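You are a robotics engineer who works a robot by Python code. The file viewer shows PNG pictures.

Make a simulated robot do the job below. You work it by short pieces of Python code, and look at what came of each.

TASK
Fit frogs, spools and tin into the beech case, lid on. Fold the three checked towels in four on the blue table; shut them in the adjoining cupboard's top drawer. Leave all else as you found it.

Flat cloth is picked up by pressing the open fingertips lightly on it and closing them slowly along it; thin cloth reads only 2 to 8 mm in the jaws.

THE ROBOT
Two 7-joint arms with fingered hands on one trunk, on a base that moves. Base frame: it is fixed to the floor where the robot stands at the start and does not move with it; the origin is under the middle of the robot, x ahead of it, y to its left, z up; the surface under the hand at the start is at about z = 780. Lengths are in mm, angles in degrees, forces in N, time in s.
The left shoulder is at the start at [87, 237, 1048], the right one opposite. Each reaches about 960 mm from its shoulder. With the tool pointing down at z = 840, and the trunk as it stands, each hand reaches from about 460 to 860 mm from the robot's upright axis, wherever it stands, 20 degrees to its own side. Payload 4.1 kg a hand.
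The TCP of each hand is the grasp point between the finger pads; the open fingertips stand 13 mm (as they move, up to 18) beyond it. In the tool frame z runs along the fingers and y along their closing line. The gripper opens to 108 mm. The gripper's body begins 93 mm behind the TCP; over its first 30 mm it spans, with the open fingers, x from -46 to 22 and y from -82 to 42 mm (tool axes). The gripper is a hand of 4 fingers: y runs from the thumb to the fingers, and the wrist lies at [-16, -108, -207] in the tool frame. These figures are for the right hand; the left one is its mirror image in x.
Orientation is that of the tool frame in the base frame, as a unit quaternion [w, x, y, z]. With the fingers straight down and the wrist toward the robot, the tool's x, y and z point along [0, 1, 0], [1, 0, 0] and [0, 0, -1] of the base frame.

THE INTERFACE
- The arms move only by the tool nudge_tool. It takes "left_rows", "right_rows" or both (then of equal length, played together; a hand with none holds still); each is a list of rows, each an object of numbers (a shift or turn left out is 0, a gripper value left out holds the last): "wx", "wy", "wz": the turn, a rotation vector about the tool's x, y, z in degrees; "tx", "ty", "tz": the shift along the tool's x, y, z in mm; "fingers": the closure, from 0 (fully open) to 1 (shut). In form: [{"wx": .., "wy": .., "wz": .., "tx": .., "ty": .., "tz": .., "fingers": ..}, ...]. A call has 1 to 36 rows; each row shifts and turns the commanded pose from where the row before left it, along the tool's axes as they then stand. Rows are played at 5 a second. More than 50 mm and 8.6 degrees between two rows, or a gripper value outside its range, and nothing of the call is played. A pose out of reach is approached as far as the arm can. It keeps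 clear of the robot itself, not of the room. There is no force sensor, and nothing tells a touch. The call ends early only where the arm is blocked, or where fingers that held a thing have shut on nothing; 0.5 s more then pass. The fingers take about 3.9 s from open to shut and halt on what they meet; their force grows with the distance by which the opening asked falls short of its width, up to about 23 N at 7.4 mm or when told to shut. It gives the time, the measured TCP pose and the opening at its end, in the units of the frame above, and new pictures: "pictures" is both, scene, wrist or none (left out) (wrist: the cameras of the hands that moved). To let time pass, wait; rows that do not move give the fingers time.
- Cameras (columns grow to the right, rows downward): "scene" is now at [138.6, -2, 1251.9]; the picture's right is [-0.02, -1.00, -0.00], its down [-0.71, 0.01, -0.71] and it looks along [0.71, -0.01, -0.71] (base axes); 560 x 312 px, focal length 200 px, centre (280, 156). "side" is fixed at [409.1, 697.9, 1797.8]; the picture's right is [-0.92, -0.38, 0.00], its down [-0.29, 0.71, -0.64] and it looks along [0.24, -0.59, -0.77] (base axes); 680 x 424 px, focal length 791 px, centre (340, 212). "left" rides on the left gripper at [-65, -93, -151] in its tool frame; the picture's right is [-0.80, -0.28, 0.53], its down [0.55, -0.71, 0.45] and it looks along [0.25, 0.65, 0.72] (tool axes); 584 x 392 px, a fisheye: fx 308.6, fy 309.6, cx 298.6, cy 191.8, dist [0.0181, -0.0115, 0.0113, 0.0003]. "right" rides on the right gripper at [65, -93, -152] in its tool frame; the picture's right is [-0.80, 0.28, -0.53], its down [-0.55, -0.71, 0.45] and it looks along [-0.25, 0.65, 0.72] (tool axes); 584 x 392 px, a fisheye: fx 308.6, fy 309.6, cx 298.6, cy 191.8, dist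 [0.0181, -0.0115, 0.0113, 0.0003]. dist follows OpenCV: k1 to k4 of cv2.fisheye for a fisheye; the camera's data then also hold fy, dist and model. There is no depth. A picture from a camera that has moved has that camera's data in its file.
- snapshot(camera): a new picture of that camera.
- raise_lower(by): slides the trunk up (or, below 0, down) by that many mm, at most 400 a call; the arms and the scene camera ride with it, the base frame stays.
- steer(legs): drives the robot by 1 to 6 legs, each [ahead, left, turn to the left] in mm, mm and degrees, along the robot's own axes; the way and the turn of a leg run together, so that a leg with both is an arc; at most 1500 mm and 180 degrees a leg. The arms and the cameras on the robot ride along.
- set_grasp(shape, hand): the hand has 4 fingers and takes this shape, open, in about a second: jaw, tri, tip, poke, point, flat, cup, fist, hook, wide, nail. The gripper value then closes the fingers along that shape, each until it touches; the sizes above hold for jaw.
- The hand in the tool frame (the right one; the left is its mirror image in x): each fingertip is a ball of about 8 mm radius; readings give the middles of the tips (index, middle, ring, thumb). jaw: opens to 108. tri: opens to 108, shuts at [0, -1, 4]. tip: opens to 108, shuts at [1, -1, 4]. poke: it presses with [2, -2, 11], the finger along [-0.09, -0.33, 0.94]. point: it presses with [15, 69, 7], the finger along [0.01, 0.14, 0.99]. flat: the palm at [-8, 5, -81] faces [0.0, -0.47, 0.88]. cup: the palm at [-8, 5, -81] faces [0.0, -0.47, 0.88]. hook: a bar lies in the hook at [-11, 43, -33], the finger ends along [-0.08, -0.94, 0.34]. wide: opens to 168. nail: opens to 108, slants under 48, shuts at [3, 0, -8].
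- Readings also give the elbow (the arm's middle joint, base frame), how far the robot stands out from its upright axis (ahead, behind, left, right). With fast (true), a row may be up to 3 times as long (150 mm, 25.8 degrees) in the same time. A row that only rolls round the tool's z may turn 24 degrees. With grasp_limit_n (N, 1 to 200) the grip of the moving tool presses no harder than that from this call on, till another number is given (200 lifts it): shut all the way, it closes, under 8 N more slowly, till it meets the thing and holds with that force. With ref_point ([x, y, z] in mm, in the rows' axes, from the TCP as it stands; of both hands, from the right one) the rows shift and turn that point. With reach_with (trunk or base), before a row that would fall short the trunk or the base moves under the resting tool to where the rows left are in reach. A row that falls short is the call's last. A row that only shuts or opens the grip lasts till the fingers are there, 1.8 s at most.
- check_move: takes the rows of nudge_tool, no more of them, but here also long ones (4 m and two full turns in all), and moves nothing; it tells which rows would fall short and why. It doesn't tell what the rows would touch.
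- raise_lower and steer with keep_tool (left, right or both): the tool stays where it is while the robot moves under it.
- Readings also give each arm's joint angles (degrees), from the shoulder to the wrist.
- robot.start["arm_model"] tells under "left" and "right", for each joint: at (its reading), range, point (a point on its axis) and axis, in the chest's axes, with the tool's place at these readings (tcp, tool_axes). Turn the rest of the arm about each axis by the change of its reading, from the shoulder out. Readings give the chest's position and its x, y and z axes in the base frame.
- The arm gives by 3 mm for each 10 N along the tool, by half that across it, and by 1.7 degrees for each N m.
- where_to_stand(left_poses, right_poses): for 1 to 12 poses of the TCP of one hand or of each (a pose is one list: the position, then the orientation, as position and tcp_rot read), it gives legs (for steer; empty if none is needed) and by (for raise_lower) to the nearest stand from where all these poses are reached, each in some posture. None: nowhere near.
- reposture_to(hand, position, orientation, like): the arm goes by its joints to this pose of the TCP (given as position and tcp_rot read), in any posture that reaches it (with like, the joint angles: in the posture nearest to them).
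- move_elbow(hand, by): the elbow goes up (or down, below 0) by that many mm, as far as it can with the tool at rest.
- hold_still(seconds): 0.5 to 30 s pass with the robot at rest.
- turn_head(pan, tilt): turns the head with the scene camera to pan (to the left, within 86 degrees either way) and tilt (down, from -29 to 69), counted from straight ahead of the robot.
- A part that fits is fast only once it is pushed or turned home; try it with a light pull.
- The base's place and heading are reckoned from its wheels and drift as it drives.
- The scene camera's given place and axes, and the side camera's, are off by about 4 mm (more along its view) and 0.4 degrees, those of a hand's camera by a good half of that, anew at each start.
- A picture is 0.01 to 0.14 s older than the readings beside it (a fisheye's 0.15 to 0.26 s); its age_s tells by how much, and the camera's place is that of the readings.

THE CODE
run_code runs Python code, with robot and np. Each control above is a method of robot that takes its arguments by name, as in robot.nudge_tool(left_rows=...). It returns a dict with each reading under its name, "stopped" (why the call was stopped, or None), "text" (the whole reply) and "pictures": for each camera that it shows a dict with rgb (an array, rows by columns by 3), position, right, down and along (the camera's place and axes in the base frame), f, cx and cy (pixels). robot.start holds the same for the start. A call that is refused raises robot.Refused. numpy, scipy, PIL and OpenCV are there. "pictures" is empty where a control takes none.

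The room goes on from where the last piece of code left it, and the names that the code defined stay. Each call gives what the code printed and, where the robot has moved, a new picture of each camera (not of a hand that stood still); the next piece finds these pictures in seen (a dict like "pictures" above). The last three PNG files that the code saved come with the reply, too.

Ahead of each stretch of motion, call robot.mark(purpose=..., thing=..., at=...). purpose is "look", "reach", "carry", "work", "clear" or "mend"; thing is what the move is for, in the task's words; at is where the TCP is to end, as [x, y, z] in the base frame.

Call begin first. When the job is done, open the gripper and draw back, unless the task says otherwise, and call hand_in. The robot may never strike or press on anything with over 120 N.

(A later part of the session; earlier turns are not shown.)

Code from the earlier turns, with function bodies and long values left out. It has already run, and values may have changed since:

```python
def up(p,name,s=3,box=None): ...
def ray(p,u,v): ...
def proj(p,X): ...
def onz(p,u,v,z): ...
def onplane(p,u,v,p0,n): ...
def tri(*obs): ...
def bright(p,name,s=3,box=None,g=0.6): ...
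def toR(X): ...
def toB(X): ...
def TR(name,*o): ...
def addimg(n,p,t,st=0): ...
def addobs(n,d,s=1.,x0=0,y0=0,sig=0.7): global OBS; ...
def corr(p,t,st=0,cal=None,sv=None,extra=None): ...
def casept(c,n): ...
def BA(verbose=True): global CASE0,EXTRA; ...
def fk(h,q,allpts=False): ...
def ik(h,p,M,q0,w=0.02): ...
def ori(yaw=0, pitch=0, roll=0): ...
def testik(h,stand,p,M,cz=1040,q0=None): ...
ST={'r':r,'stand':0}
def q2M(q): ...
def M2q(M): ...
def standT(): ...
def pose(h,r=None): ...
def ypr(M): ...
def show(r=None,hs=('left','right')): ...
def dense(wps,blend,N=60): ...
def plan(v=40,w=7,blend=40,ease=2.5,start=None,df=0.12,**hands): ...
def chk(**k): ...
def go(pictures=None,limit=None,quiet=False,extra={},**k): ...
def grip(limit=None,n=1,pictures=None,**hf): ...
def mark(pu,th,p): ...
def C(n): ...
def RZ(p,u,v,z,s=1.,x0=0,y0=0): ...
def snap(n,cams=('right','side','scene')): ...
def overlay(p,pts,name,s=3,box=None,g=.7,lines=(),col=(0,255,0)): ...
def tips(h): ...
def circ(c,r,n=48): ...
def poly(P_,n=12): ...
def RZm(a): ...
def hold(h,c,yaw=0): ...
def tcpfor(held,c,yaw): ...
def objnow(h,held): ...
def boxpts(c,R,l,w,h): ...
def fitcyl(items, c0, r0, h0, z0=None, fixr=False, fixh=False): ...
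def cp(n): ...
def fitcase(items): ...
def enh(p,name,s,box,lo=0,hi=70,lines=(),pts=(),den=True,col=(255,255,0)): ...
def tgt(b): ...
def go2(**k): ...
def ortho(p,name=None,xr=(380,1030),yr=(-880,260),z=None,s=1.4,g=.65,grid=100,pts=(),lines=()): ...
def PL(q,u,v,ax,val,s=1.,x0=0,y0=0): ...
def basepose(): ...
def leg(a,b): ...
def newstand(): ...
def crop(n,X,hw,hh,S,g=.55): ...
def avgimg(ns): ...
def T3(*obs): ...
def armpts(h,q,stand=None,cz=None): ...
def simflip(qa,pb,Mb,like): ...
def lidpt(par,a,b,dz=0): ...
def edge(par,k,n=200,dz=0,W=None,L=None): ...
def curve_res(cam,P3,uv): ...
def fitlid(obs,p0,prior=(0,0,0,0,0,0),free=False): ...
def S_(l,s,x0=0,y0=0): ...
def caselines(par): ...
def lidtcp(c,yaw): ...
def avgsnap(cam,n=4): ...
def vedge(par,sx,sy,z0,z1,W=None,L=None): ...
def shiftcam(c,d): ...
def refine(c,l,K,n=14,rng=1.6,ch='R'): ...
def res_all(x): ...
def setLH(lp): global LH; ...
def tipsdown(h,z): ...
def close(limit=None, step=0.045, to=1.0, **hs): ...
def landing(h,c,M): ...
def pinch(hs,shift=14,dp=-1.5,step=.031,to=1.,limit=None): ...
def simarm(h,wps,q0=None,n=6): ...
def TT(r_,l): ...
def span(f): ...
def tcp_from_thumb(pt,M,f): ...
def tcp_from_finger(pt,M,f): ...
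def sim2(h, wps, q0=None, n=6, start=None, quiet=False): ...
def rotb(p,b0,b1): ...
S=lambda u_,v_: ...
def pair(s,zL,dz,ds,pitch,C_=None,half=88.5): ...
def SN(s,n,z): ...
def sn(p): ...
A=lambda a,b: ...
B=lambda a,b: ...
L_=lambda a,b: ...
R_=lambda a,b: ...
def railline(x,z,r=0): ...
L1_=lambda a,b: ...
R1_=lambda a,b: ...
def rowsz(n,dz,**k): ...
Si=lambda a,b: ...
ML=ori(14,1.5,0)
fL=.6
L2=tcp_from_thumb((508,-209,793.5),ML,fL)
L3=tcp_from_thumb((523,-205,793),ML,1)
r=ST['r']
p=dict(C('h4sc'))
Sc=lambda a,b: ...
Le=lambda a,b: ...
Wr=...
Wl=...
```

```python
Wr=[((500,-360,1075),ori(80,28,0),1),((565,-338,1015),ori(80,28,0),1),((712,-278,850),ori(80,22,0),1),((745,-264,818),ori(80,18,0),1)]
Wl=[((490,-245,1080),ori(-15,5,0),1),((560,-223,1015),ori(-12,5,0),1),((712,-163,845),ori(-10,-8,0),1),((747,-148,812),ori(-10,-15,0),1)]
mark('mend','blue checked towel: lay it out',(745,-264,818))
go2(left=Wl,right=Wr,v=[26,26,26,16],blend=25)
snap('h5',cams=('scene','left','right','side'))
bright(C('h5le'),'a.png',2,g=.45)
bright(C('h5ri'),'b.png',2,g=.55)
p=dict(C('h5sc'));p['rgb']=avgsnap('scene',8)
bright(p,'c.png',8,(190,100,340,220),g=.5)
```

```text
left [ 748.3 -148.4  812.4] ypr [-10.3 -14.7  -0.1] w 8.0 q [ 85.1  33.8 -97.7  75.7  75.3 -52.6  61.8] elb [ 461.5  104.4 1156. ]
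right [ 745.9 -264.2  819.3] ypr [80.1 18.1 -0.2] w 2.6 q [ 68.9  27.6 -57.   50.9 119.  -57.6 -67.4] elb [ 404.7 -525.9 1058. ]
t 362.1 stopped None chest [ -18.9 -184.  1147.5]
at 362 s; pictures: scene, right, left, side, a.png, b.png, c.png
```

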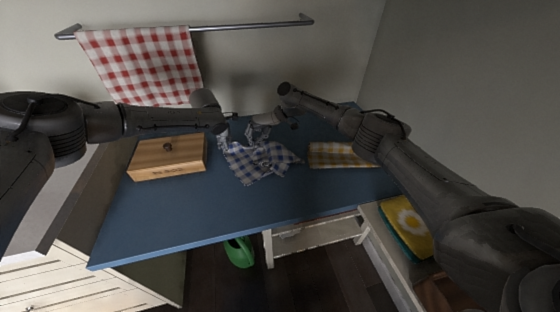

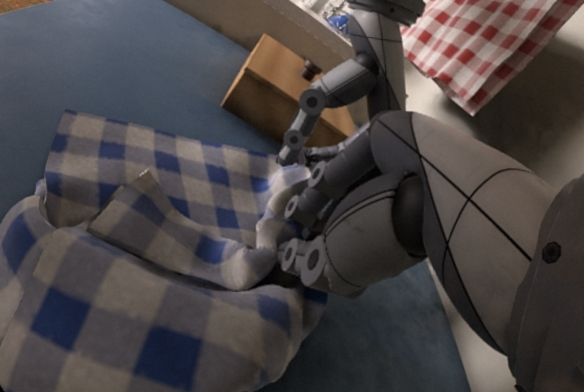

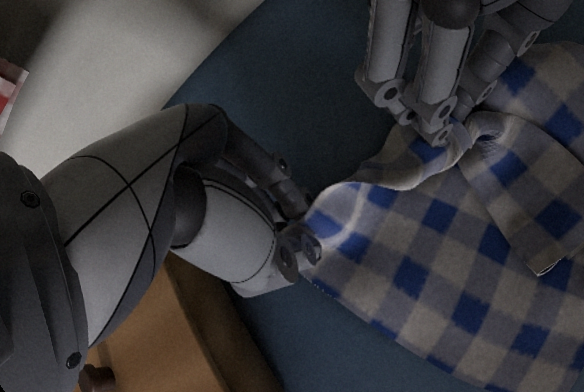

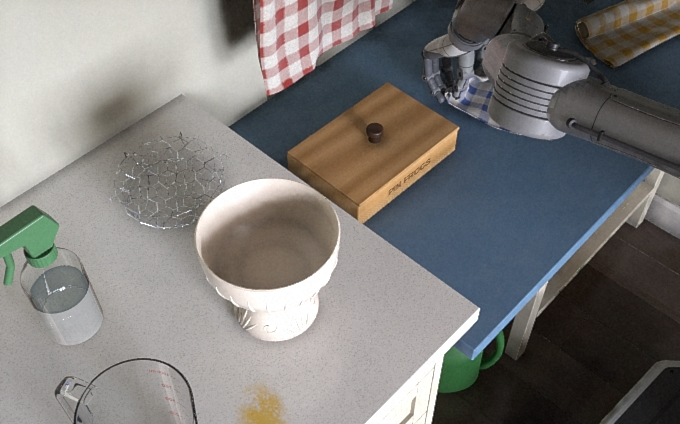

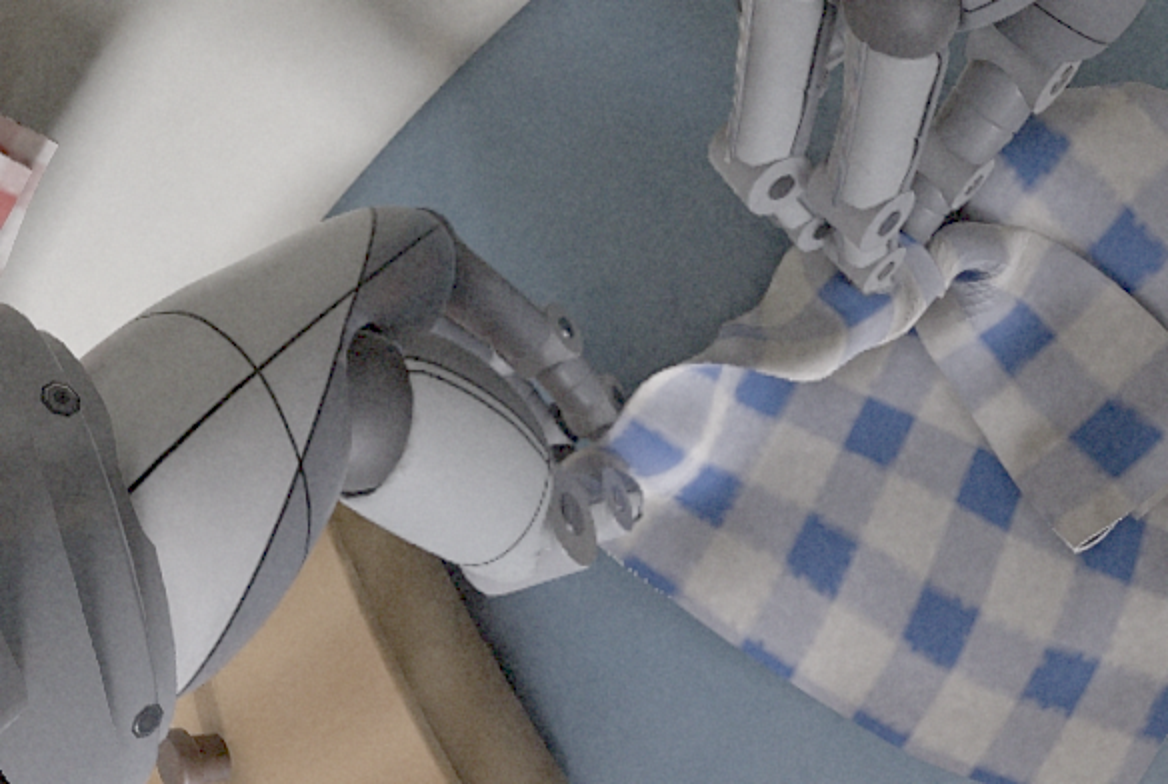

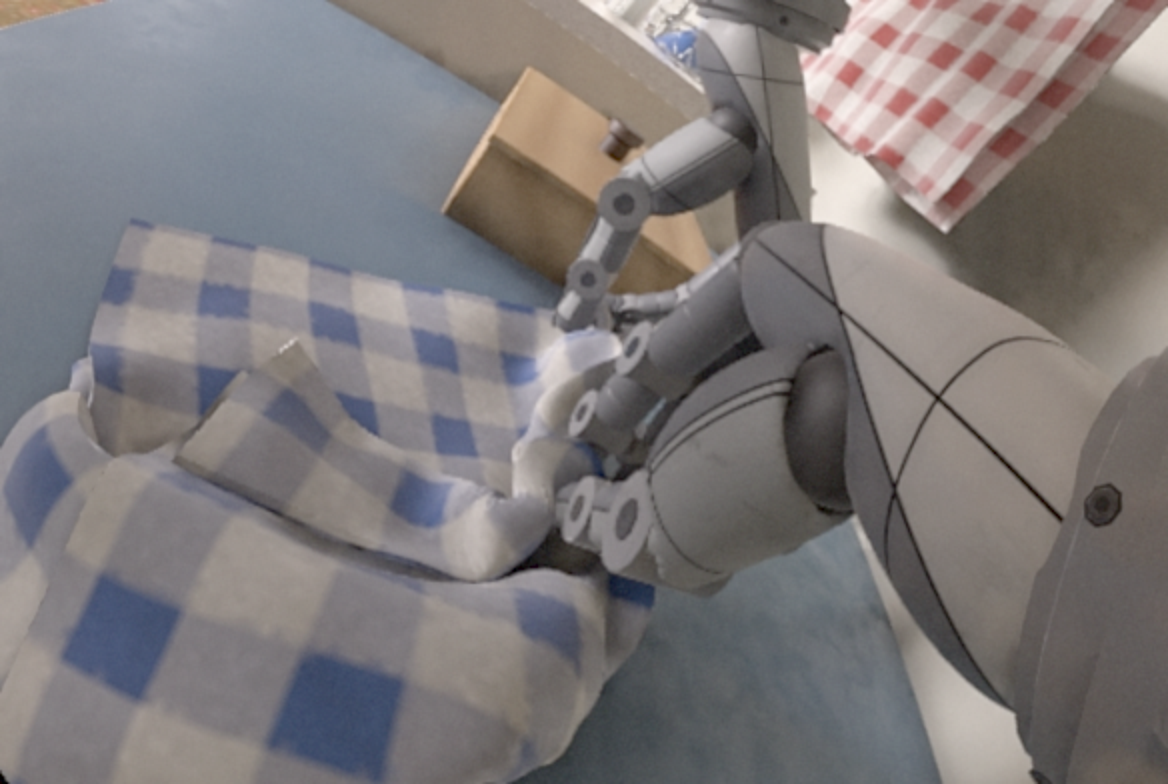

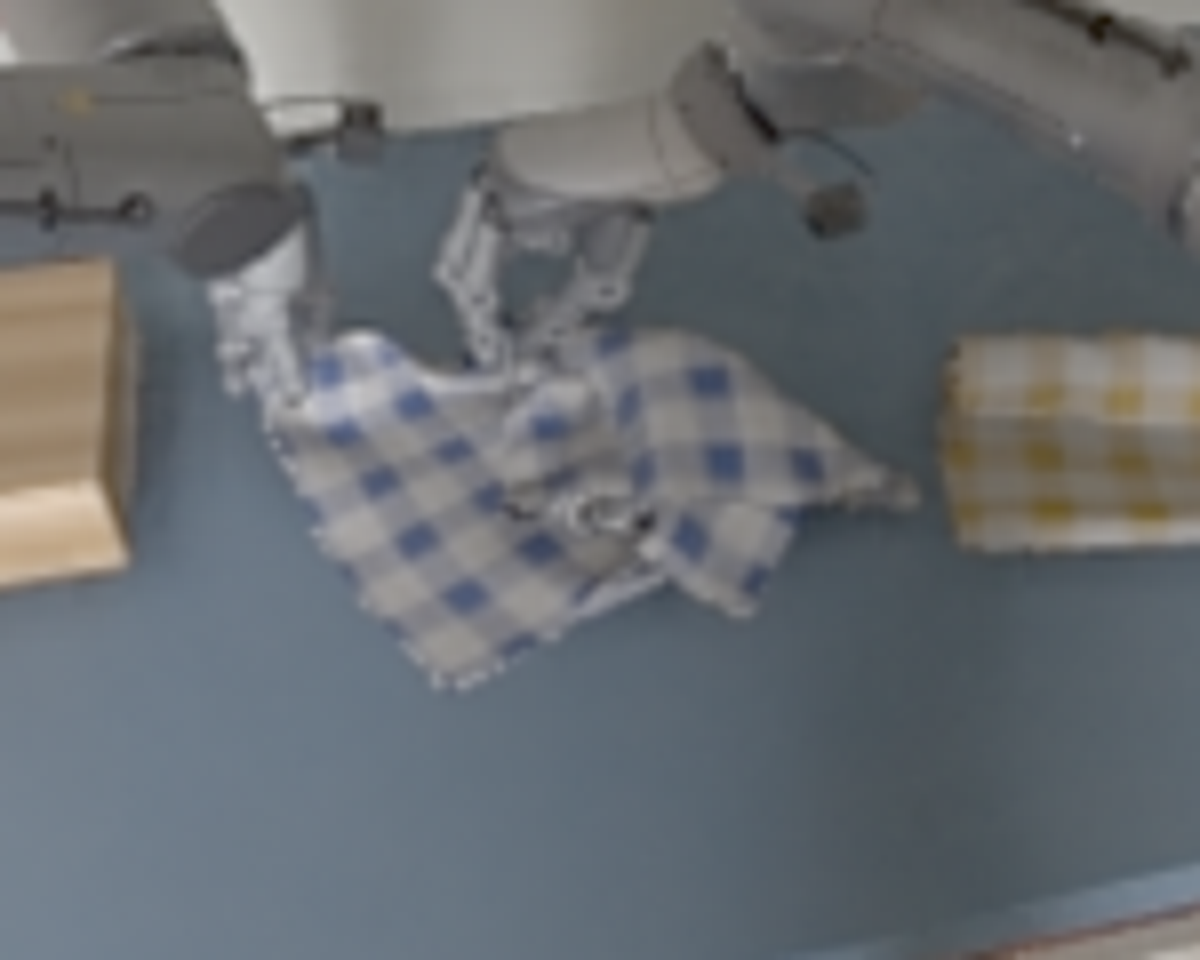

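```python
Le=lambda a,b:('h5le',a,b,2,0,0);Ri=lambda a,b:('h5ri',a,b,2,0,0)
print('corner',T3(Le(1078,550),Ri(296,339)))
print('sq1',T3(Le(1115,437),Ri(296,420)))
print('sq2',T3(Le(1018,340),Ri(420,498)))
print('edge',T3(Le(1130,515),Ri(245,372)))
print('under sq',T3(Le(940,630),Ri(335,323)),T3(Le(1060,678),Ri(223,302)))
ortho(C('h5le'),'a.png',xr=(540,800),yr=(-420,-120),z=812,s=3.5,grid=20,g=.45)
ortho(C('h5ri'),'b.png',xr=(540,800),yr=(-420,-120),z=812,s=3.5,grid=20,g=.5)
```

```text
corner (array([ 647.2, -243.5,  807.5]), [1.0, 1.0])
sq1 (array([ 659.4, -272.7,  807.6]), [2.2, 2.2])
sq2 (array([ 699.8, -273.8,  802.5]), [1.6, 1.6])
edge (array([ 640.3, -262.3,  803.8]), [2.4, 2.4])
under sq (array([ 654.8, -201.1,  786.6]), [1.0, 1.0]) (array([ 616. , -220. ,  785.5]), [1.5, 1.5])
at 362 s; pictures: a.png, b.png
```

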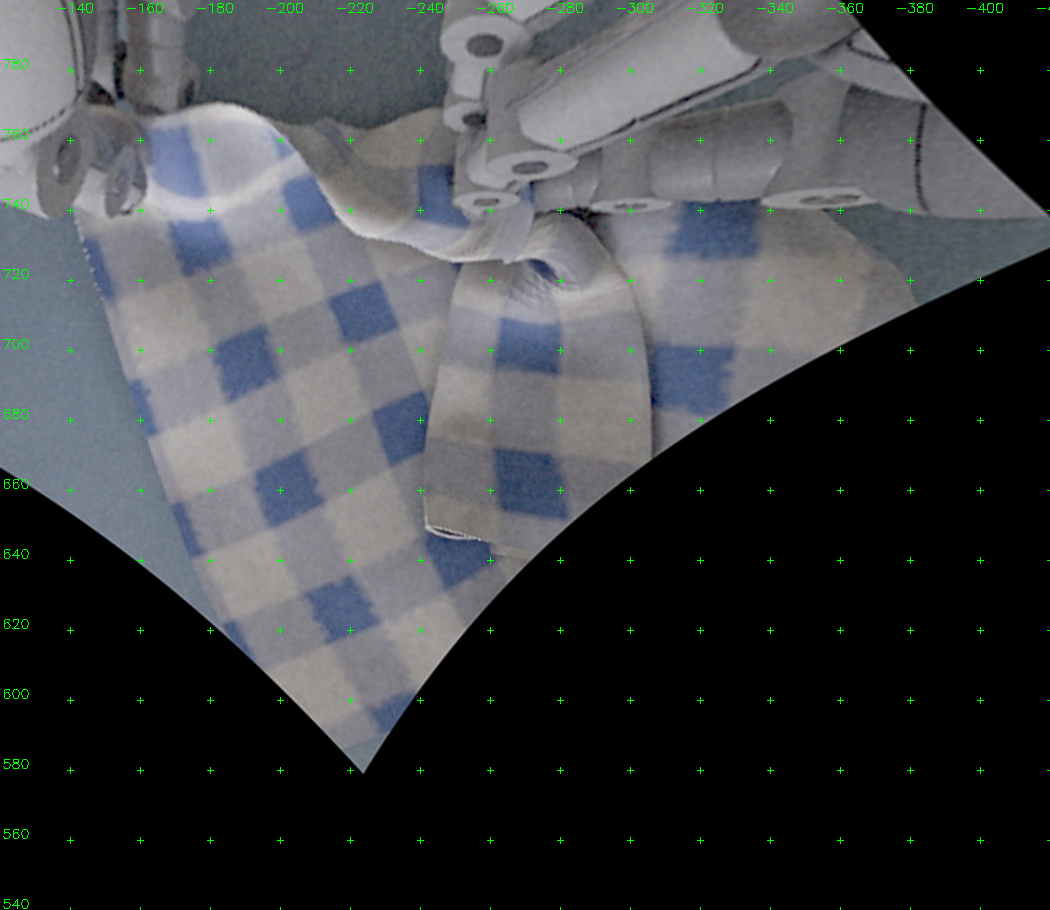

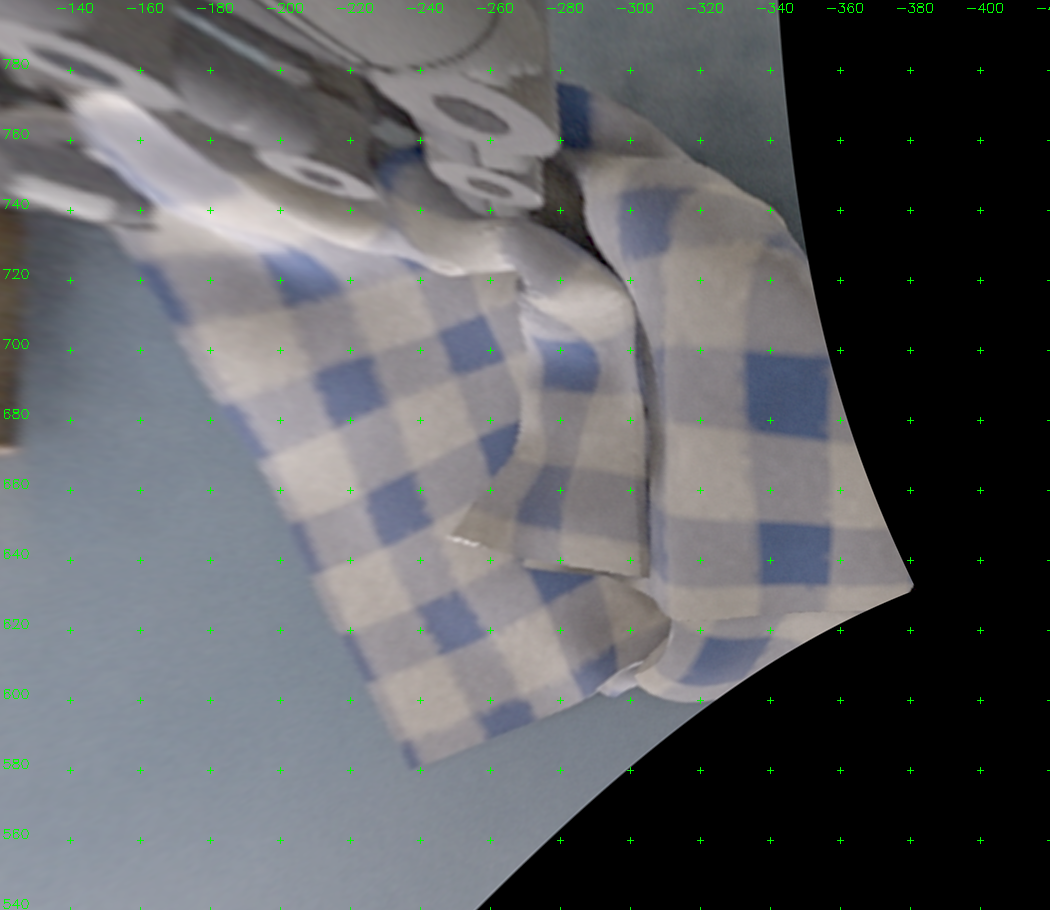

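```python
MR=ori(88,-1,0);fR=.62
def tcpF(pt,M,f): return tcp_from_finger(pt,M,f)
R2=tcpF((664,-229,798),MR,fR);R3=tcpF((664,-240,797.5),MR,1)
print(R2,R2+MR@[0,-span(fR)/2,2.7],R3)
mark('mend','blue checked towel: regrasp its right fold corner',R3)
Wr=[((745,-264,822),ori(80,15,0),.82),((738,-266,865),ori(82,8,0),.7),(R2+[3,0,48],MR,fR)]
Wl=[((748,-148,814),ori(-15,-13,0),1),((748,-147,816),ori(-35,-6,0),1),((748,-145,818),ori(-55,0,0),1)]
go2(left=Wl,right=Wr,v=[8,14,20],df=.05,blend=15)
snap('h6',cams=('scene','left','right'))
pts=[R2+MR@[x,span(fR)/2,4.3] for x in(-9.5,9.5)]+[R2+MR@[0,-span(fR)/2,2.7]]
overlay(C('h6le'),pts,'a.png',2,g=.45)
overlay(C('h6ri'),pts,'b.png',2,g=.55)
```

```text
[ 663.  -257.5  802.8] [ 662.  -286.2  800.6] [ 663.7 -248.4  801.9]
left [ 748.5 -144.5  817.7] ypr [-54.9  -0.   -0.3] w 7.7 q [ 81.2  41.8 -93.2  80.   90.8 -30.6   4.3] elb [ 447.   160.9 1149. ]
right [ 665.9 -257.   849.9] ypr [87.9 -0.8  0.3] w 39.7 q [ 77.   37.2 -73.6  79.1 109.3 -56.3 -43.6] elb [ 403.9 -566.8 1122. ]
t 366.0 stopped None chest [ -19.  -183.5 1146.4]
at 366 s; pictures: scene, right, left, side, a.png, b.png
```

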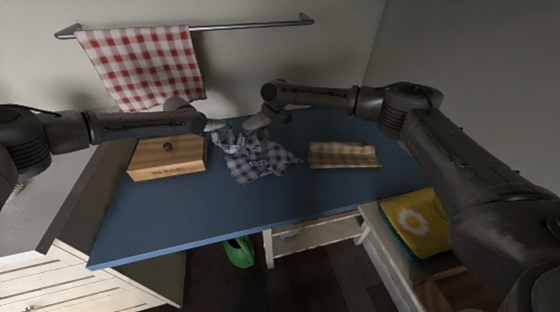

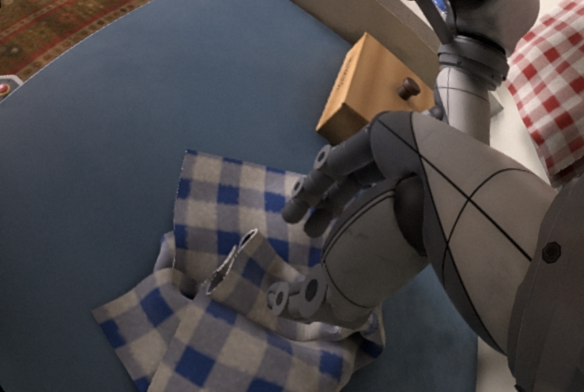

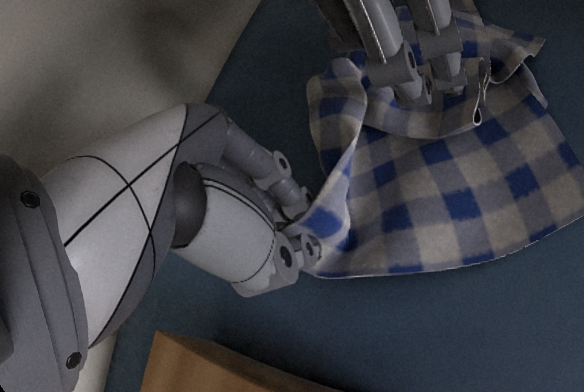

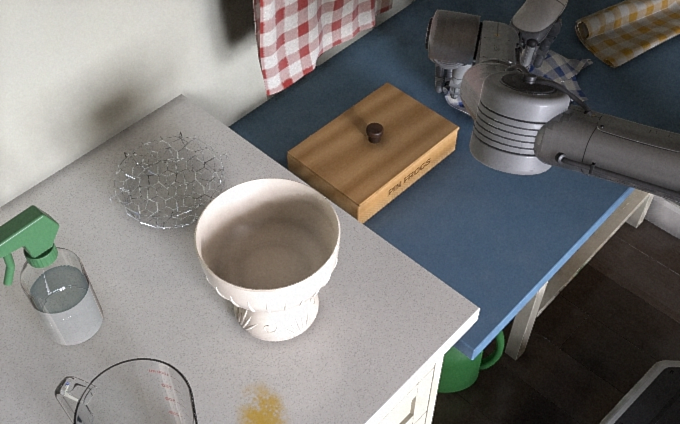

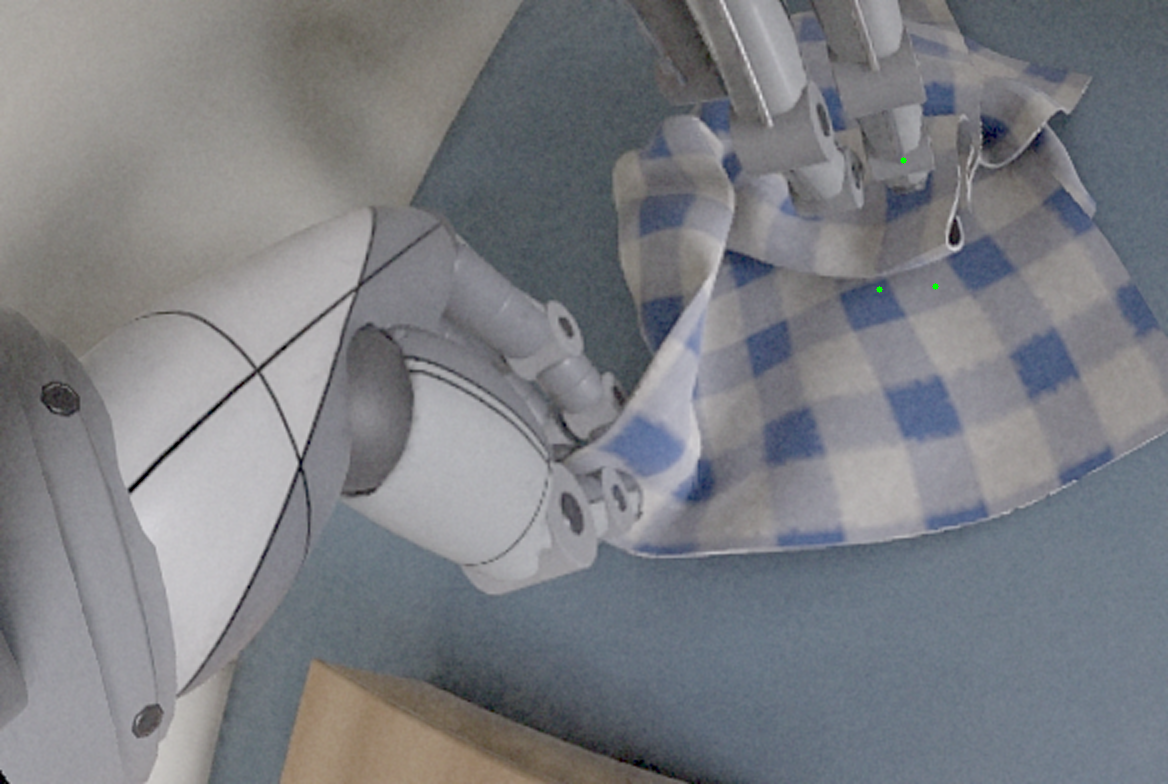

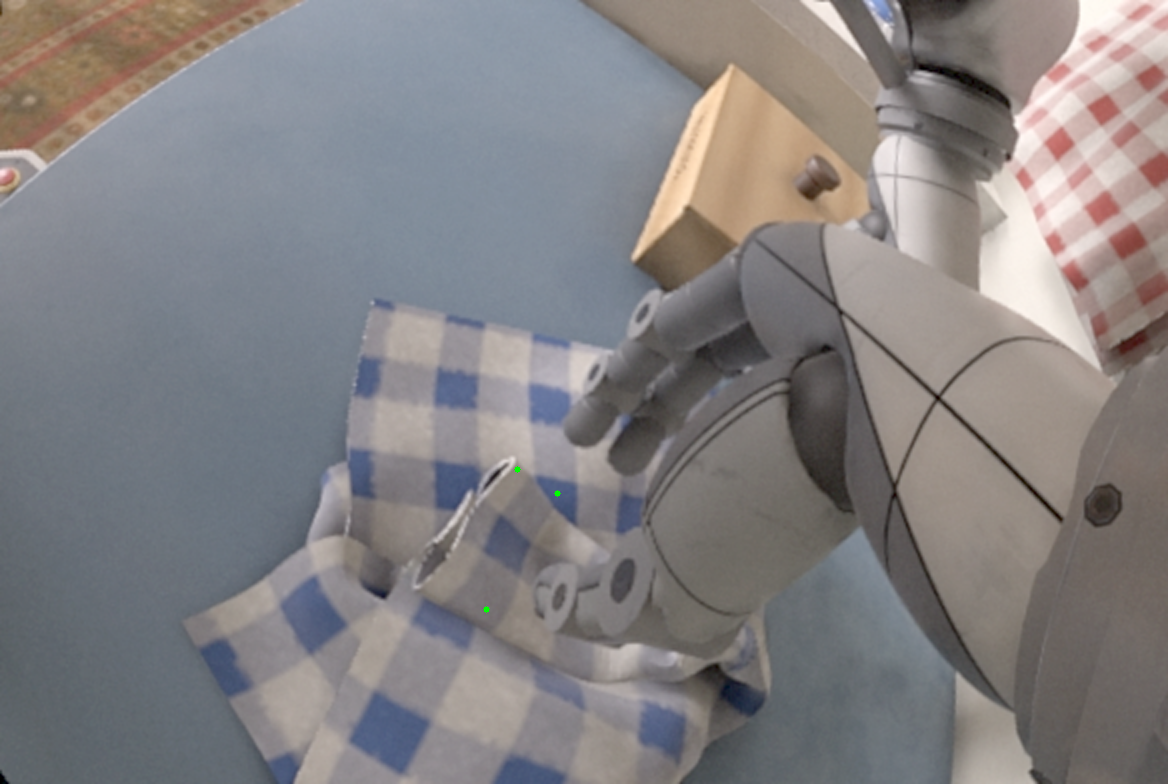

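```python
p=dict(C('h6ri'));p['rgb']=avgsnap('right',8)
bright(p,'a.png',7,(150,205,310,350),g=.6)
p=dict(C('h6le'));p['rgb']=avgsnap('left',8)
bright(p,'b.png',7,(410,15,570,150),g=.45)
print(T3(('h6le',955,250,2,0,0),('h6ri',513,458,2,0,0)),T3(('h6le',965,118,2,0,0),('h6ri',418,588,2,0,0)))
```

```text
(array([ 647. , -232.9,  810.8]), [0.6, 0.6]) (array([ 635.1, -293.2,  811. ]), [0.3, 0.3])
at 366 s; pictures: a.png, b.png
```

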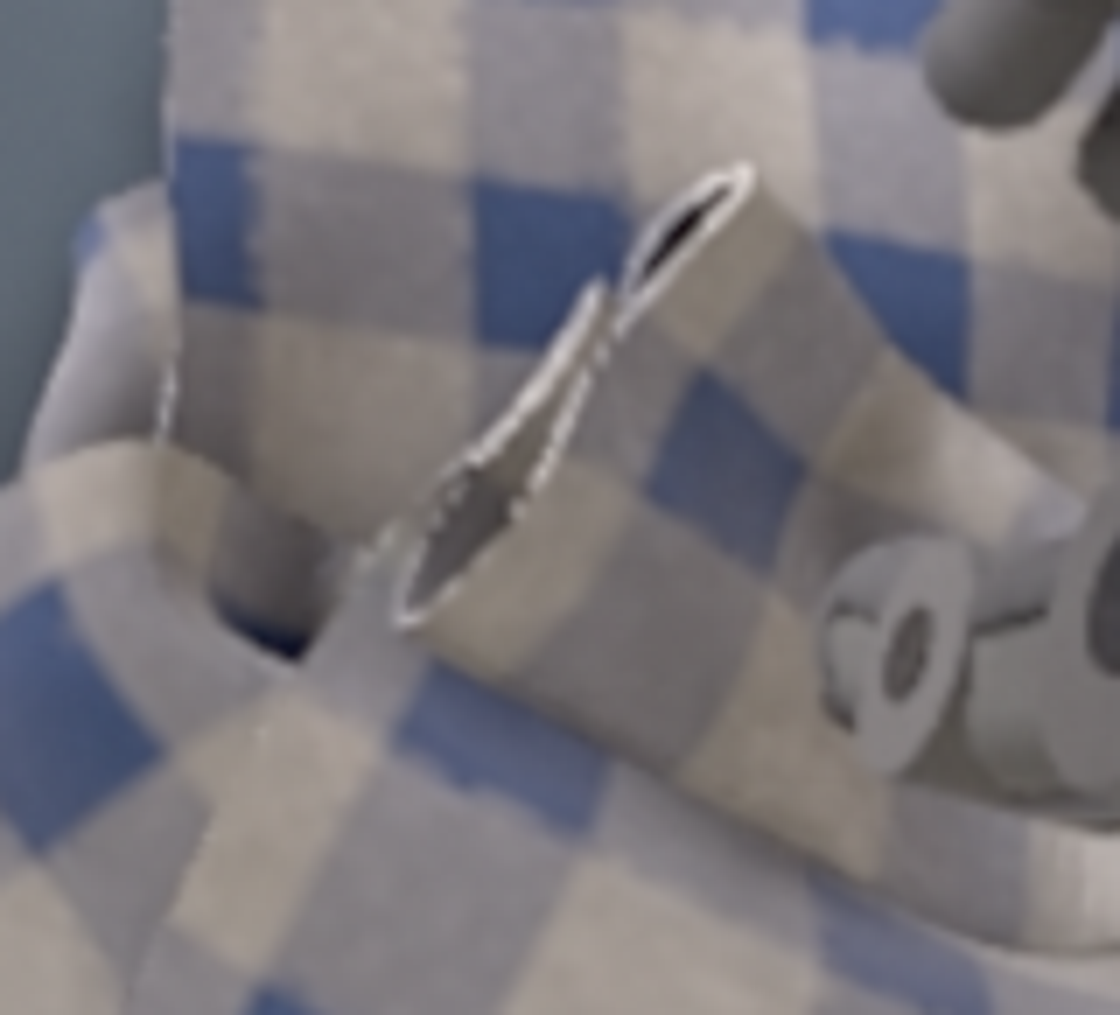

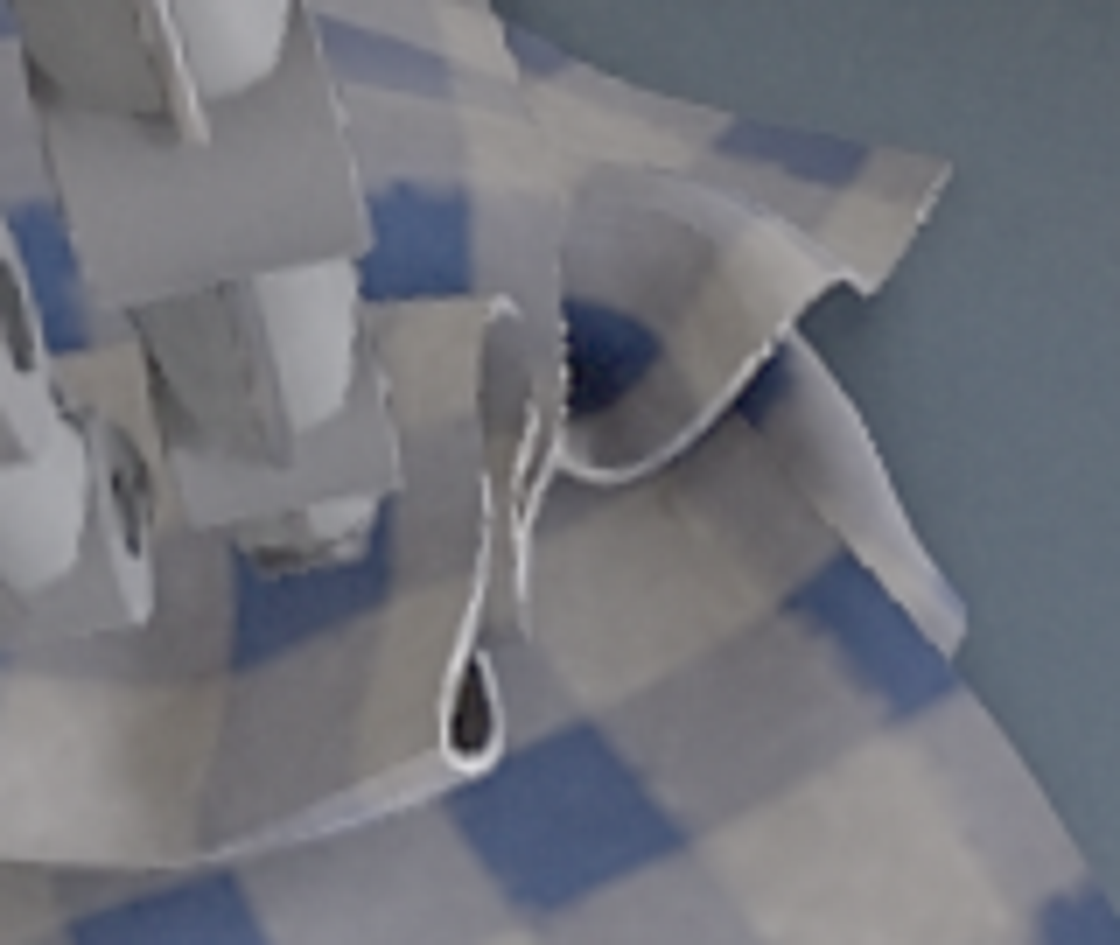

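```python
MR=ori(88,1,0);fR=.735
R2=tcpF((664,-218,801.5),MR,fR);R3=tcpF((664,-227,801),MR,1)
print(R2,R2+MR@[0,-span(fR)/2,2.7],R3)
go2(right=[(R2+[0,2,22],MR,fR),(R2,MR,fR)],v=[14,8],blend=8,df=.05,ease=1.5)
go2(right=[(R3,MR,1)],v=8,df=.032,ease=0)
r=ST['r'];print(r['right_fingertips'])
snap('h7',cams=('left','right'))
bright(C('h7le'),'a.png',5,(370,40,584,230),g=.45)
bright(C('h7ri'),'b.png',4,(130,160,400,392),g=.55)
```

```text
[ 663.2 -240.6  805.4] [ 662.4 -263.1  802.3] [ 663.7 -235.6  805.2]
right [ 664.1 -241.   806. ] ypr [88.   0.9 -0. ] w 29.1 q [ 73.2  34.  -73.5  76.9 107.  -53.1 -45.6] elb [ 402.9 -555.4 1090. ]
t 367.9 stopped None chest [ -19.1 -183.6 1146.4]
right [ 663.1 -235.6  804.8] ypr [87.9  0.9 -0. ] w 0.0 q [ 73.2  33.5 -73.7  76.9 106.6 -52.8 -45. ] elb [ 404.  -552.8 1089. ]
t 373.0 stopped None chest [ -19.1 -183.5 1146.4]
[[13.1, 5.4, 4.7], [-11.2, -11.9, -3.5], [-27.3, -8.1, -64.0], [2.7, 3.0, 1.6]]
at 373 s; pictures: scene, right, side, a.png, b.png
```

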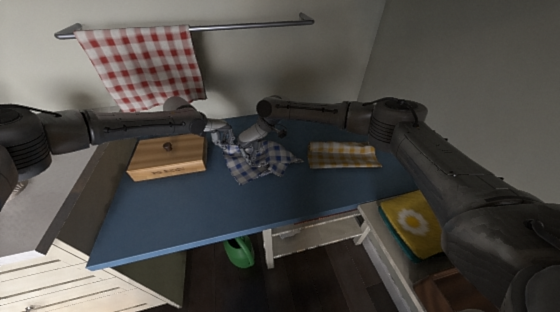

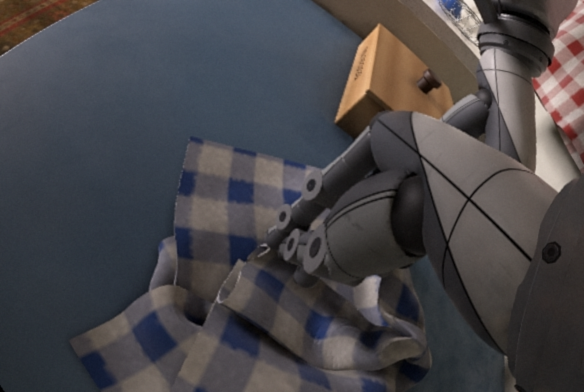

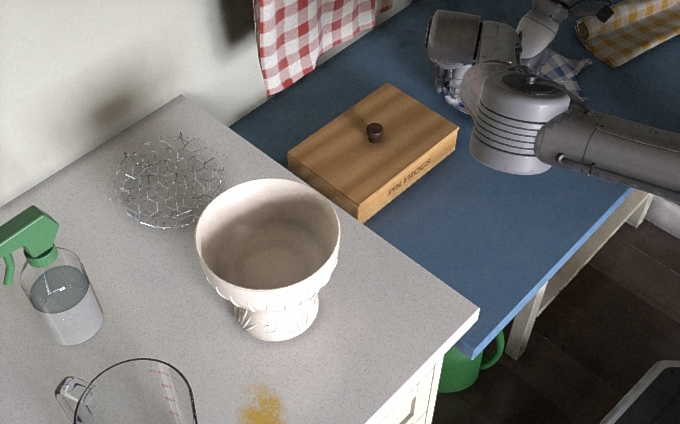

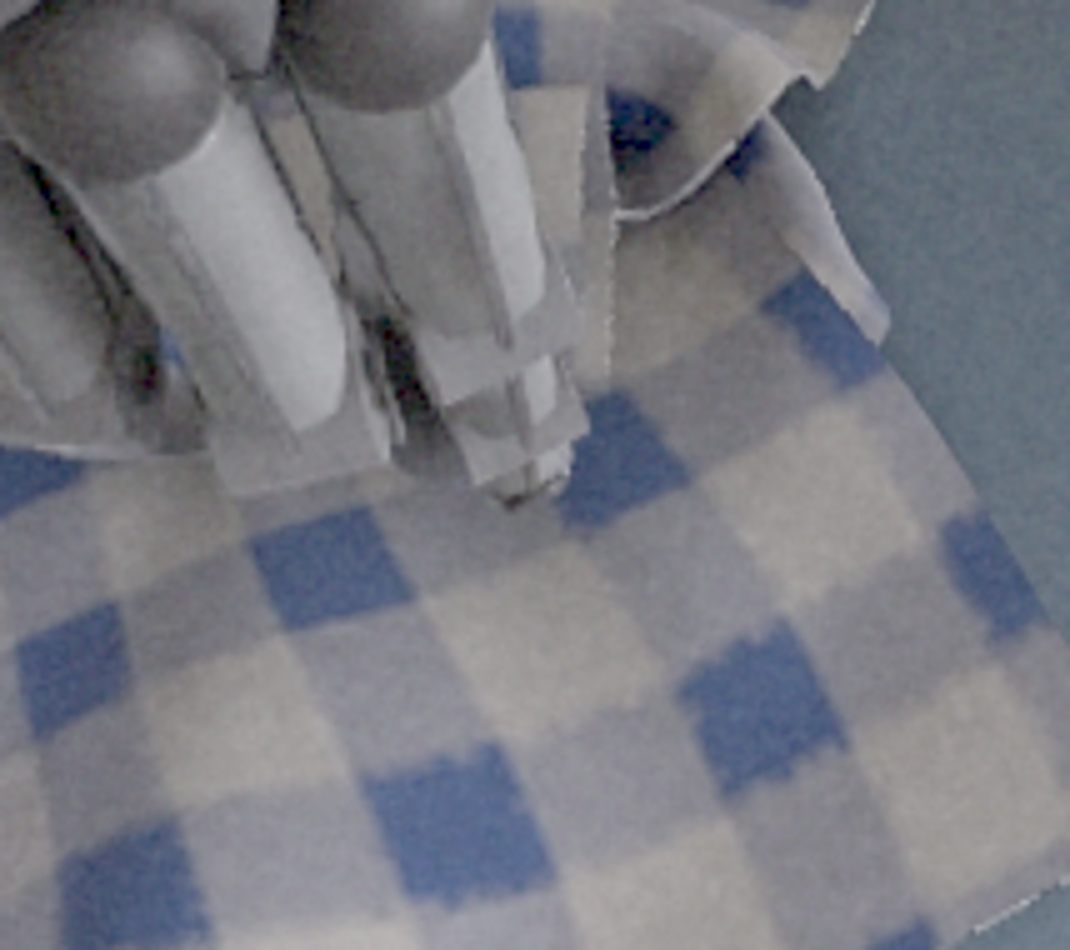

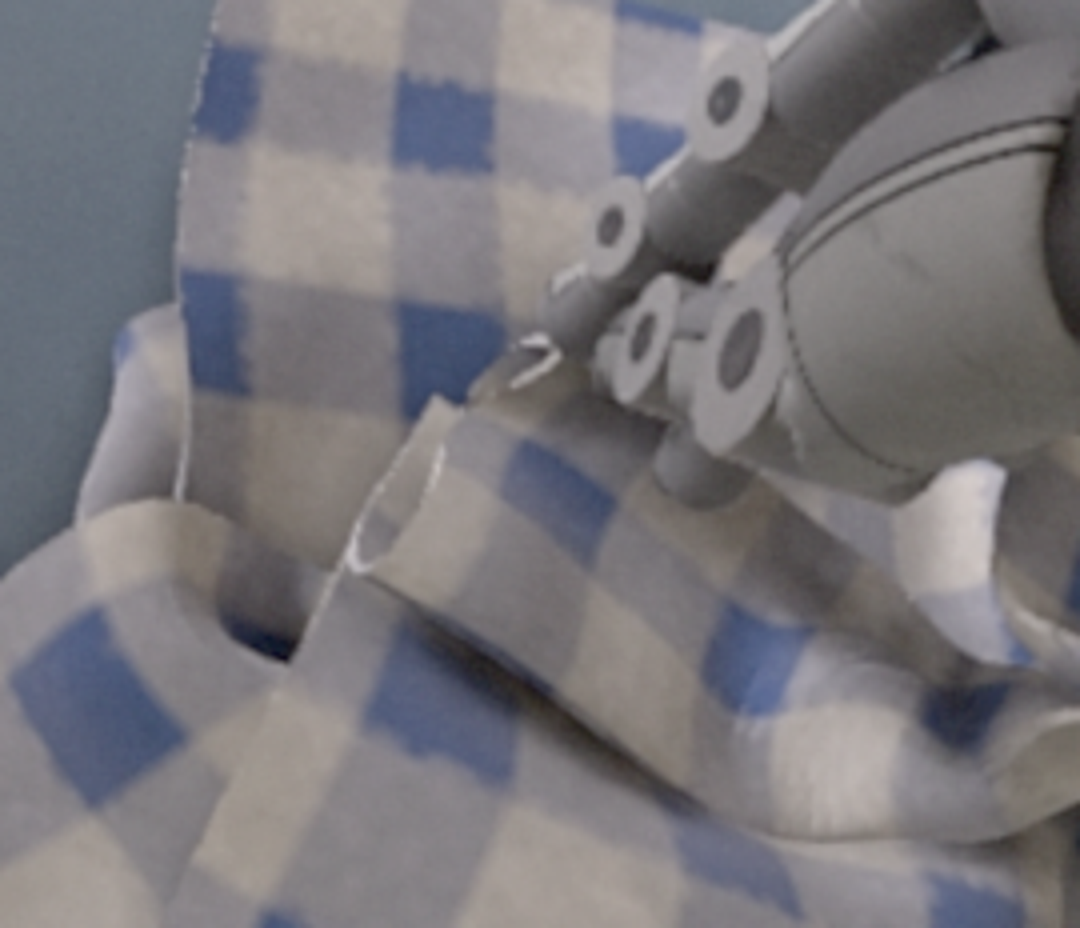

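```python
MR=ori(88,2.5,0);fR=.66
R2=tcpF((664,-219,792),MR,fR)
go2(right=[((663,-236,812),ori(88,1,0),.9),(R2+[0,0,32],MR,fR)],v=8,blend=6,df=.055,ease=1)
snap('h8',cams=('left','right'))
pts=[R2+MR@[x,span(fR)/2,4.3] for x in(-9.5,9.5)]+[R2+MR@[0,-span(fR)/2,2.7]]
overlay(C('h8le'),pts,'a.png',5,(370,10,584,200),g=.45)
overlay(C('h8ri'),pts,'b.png',4,(130,160,400,392),g=.55)
```

```text
right [ 662.9 -245.3  827.8] ypr [87.9  2.5  0.2] w 35.2 q [ 74.1  36.1 -72.5  78.6 109.3 -53.5 -45.8] elb [ 400.7 -566.9 1101. ]
t 375.5 stopped None chest [ -19.1 -183.5 1146.1]
at 376 s; pictures: scene, right, side, a.png, b.png
```

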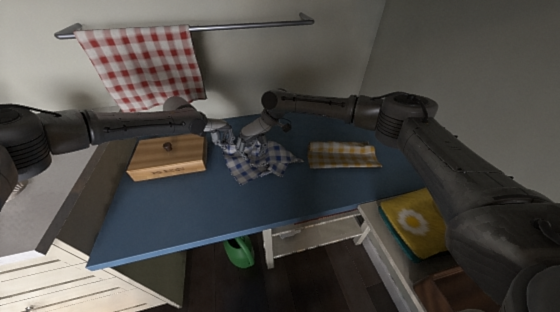

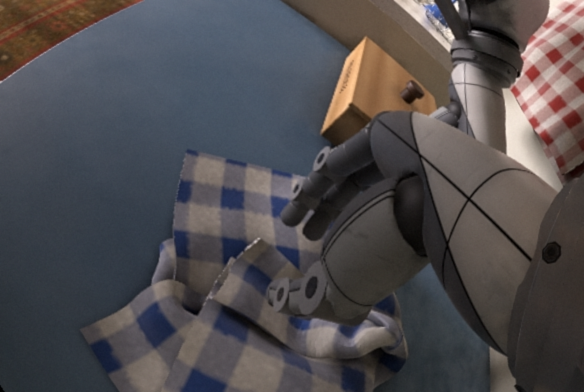

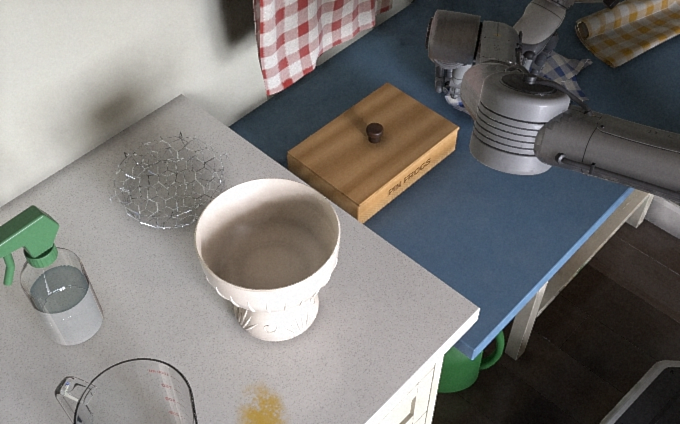

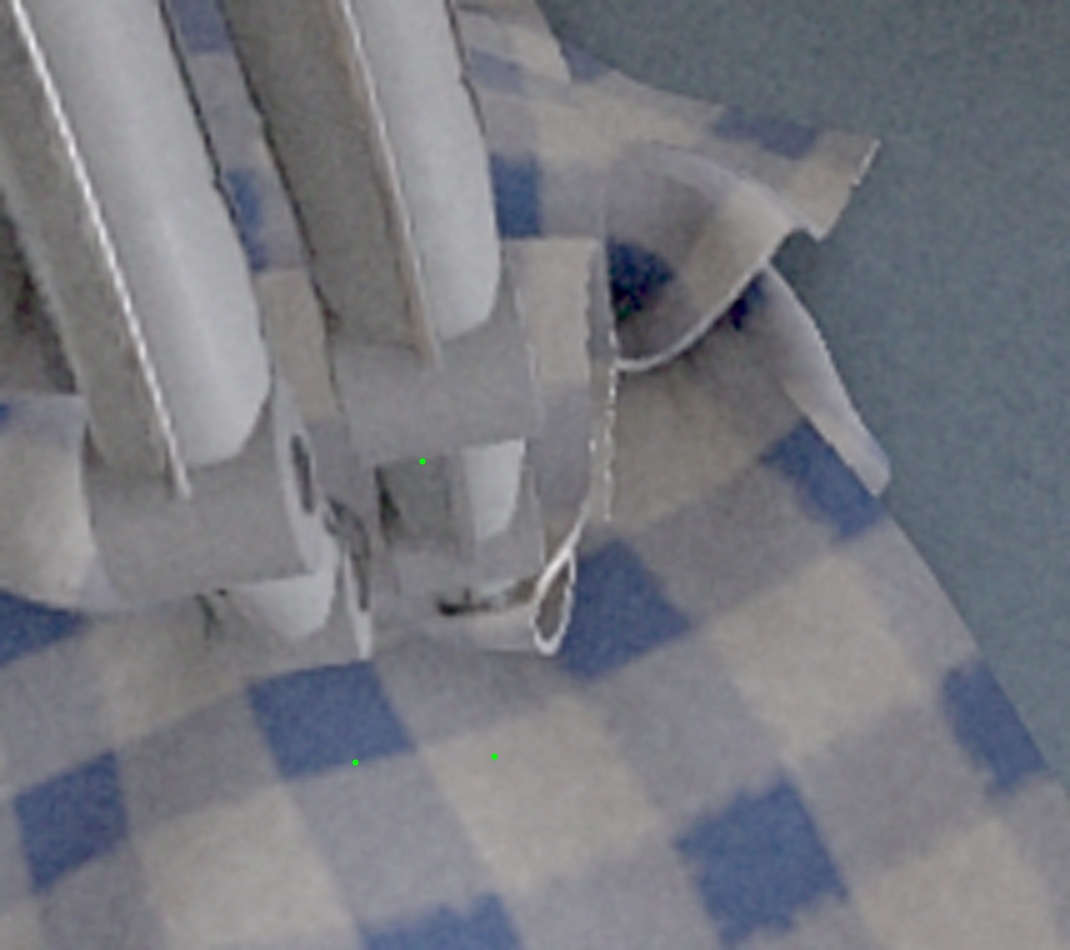

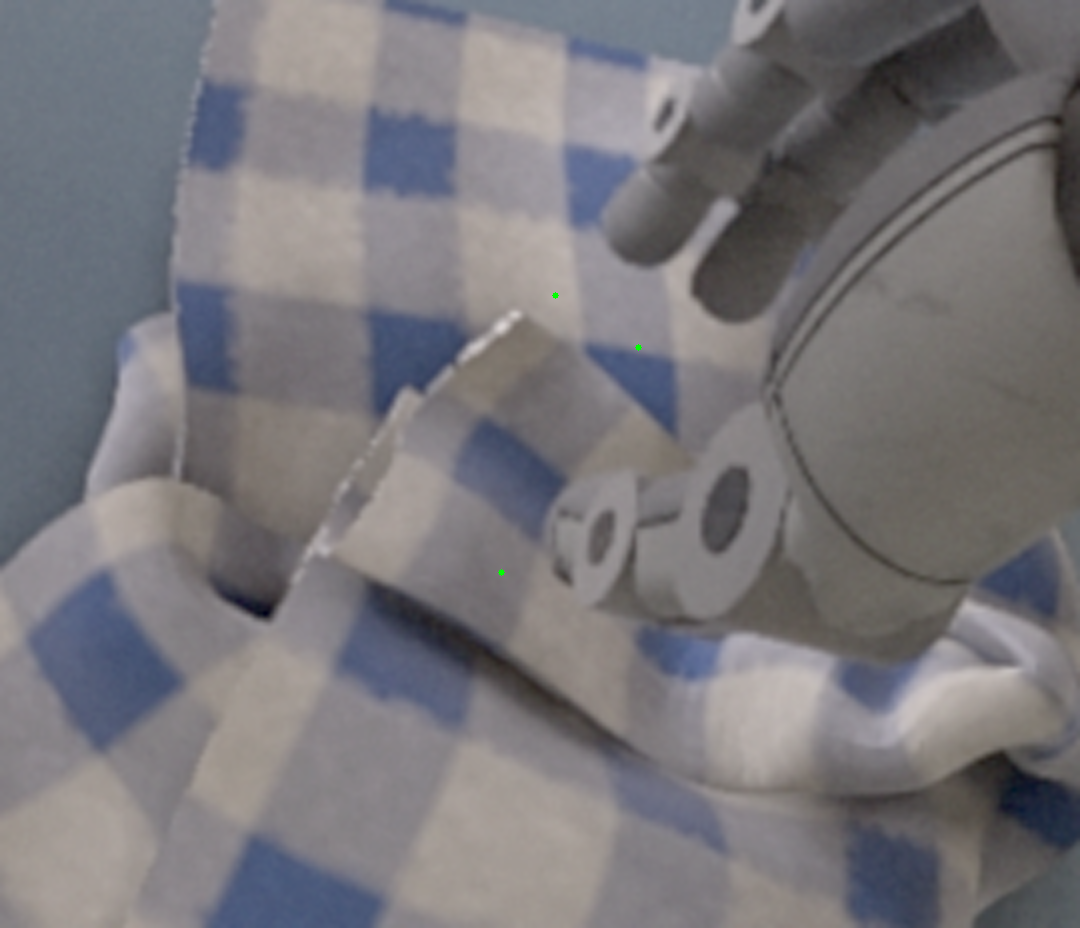

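```python
go2(right=[((663.5,-247,791),MR,fR)],v=9,ease=1.5)
pinch(['right'],shift=-10,dp=0.8)
snap('h9',cams=('left','right'))
bright(C('h9le'),'a.png',5,(370,10,584,200),g=.45)
bright(C('h9ri'),'b.png',4,(130,160,400,392),g=.55)
```

```text
right [ 663.7 -247.6  796.8] ypr [87.8  1.9 -0.3] w 36.8 q [ 71.7  34.1 -72.8  76.  107.4 -52.7 -47.6] elb [ 399.8 -558.7 1081. ]
t 377.2 stopped None chest [ -21.4 -183.6 1146.3]
right w 7.0 [[10.0, 10.7, 3.9], [-10.4, 7.1, 1.9], [-28.5, -5.7, -70.7], [1.4, -3.8, 0.1]] [ 664.4 -237.4  794.7] [88.3  3.4 -0.1] None 379.9
at 380 s; pictures: scene, right, side, a.png, b.png
```

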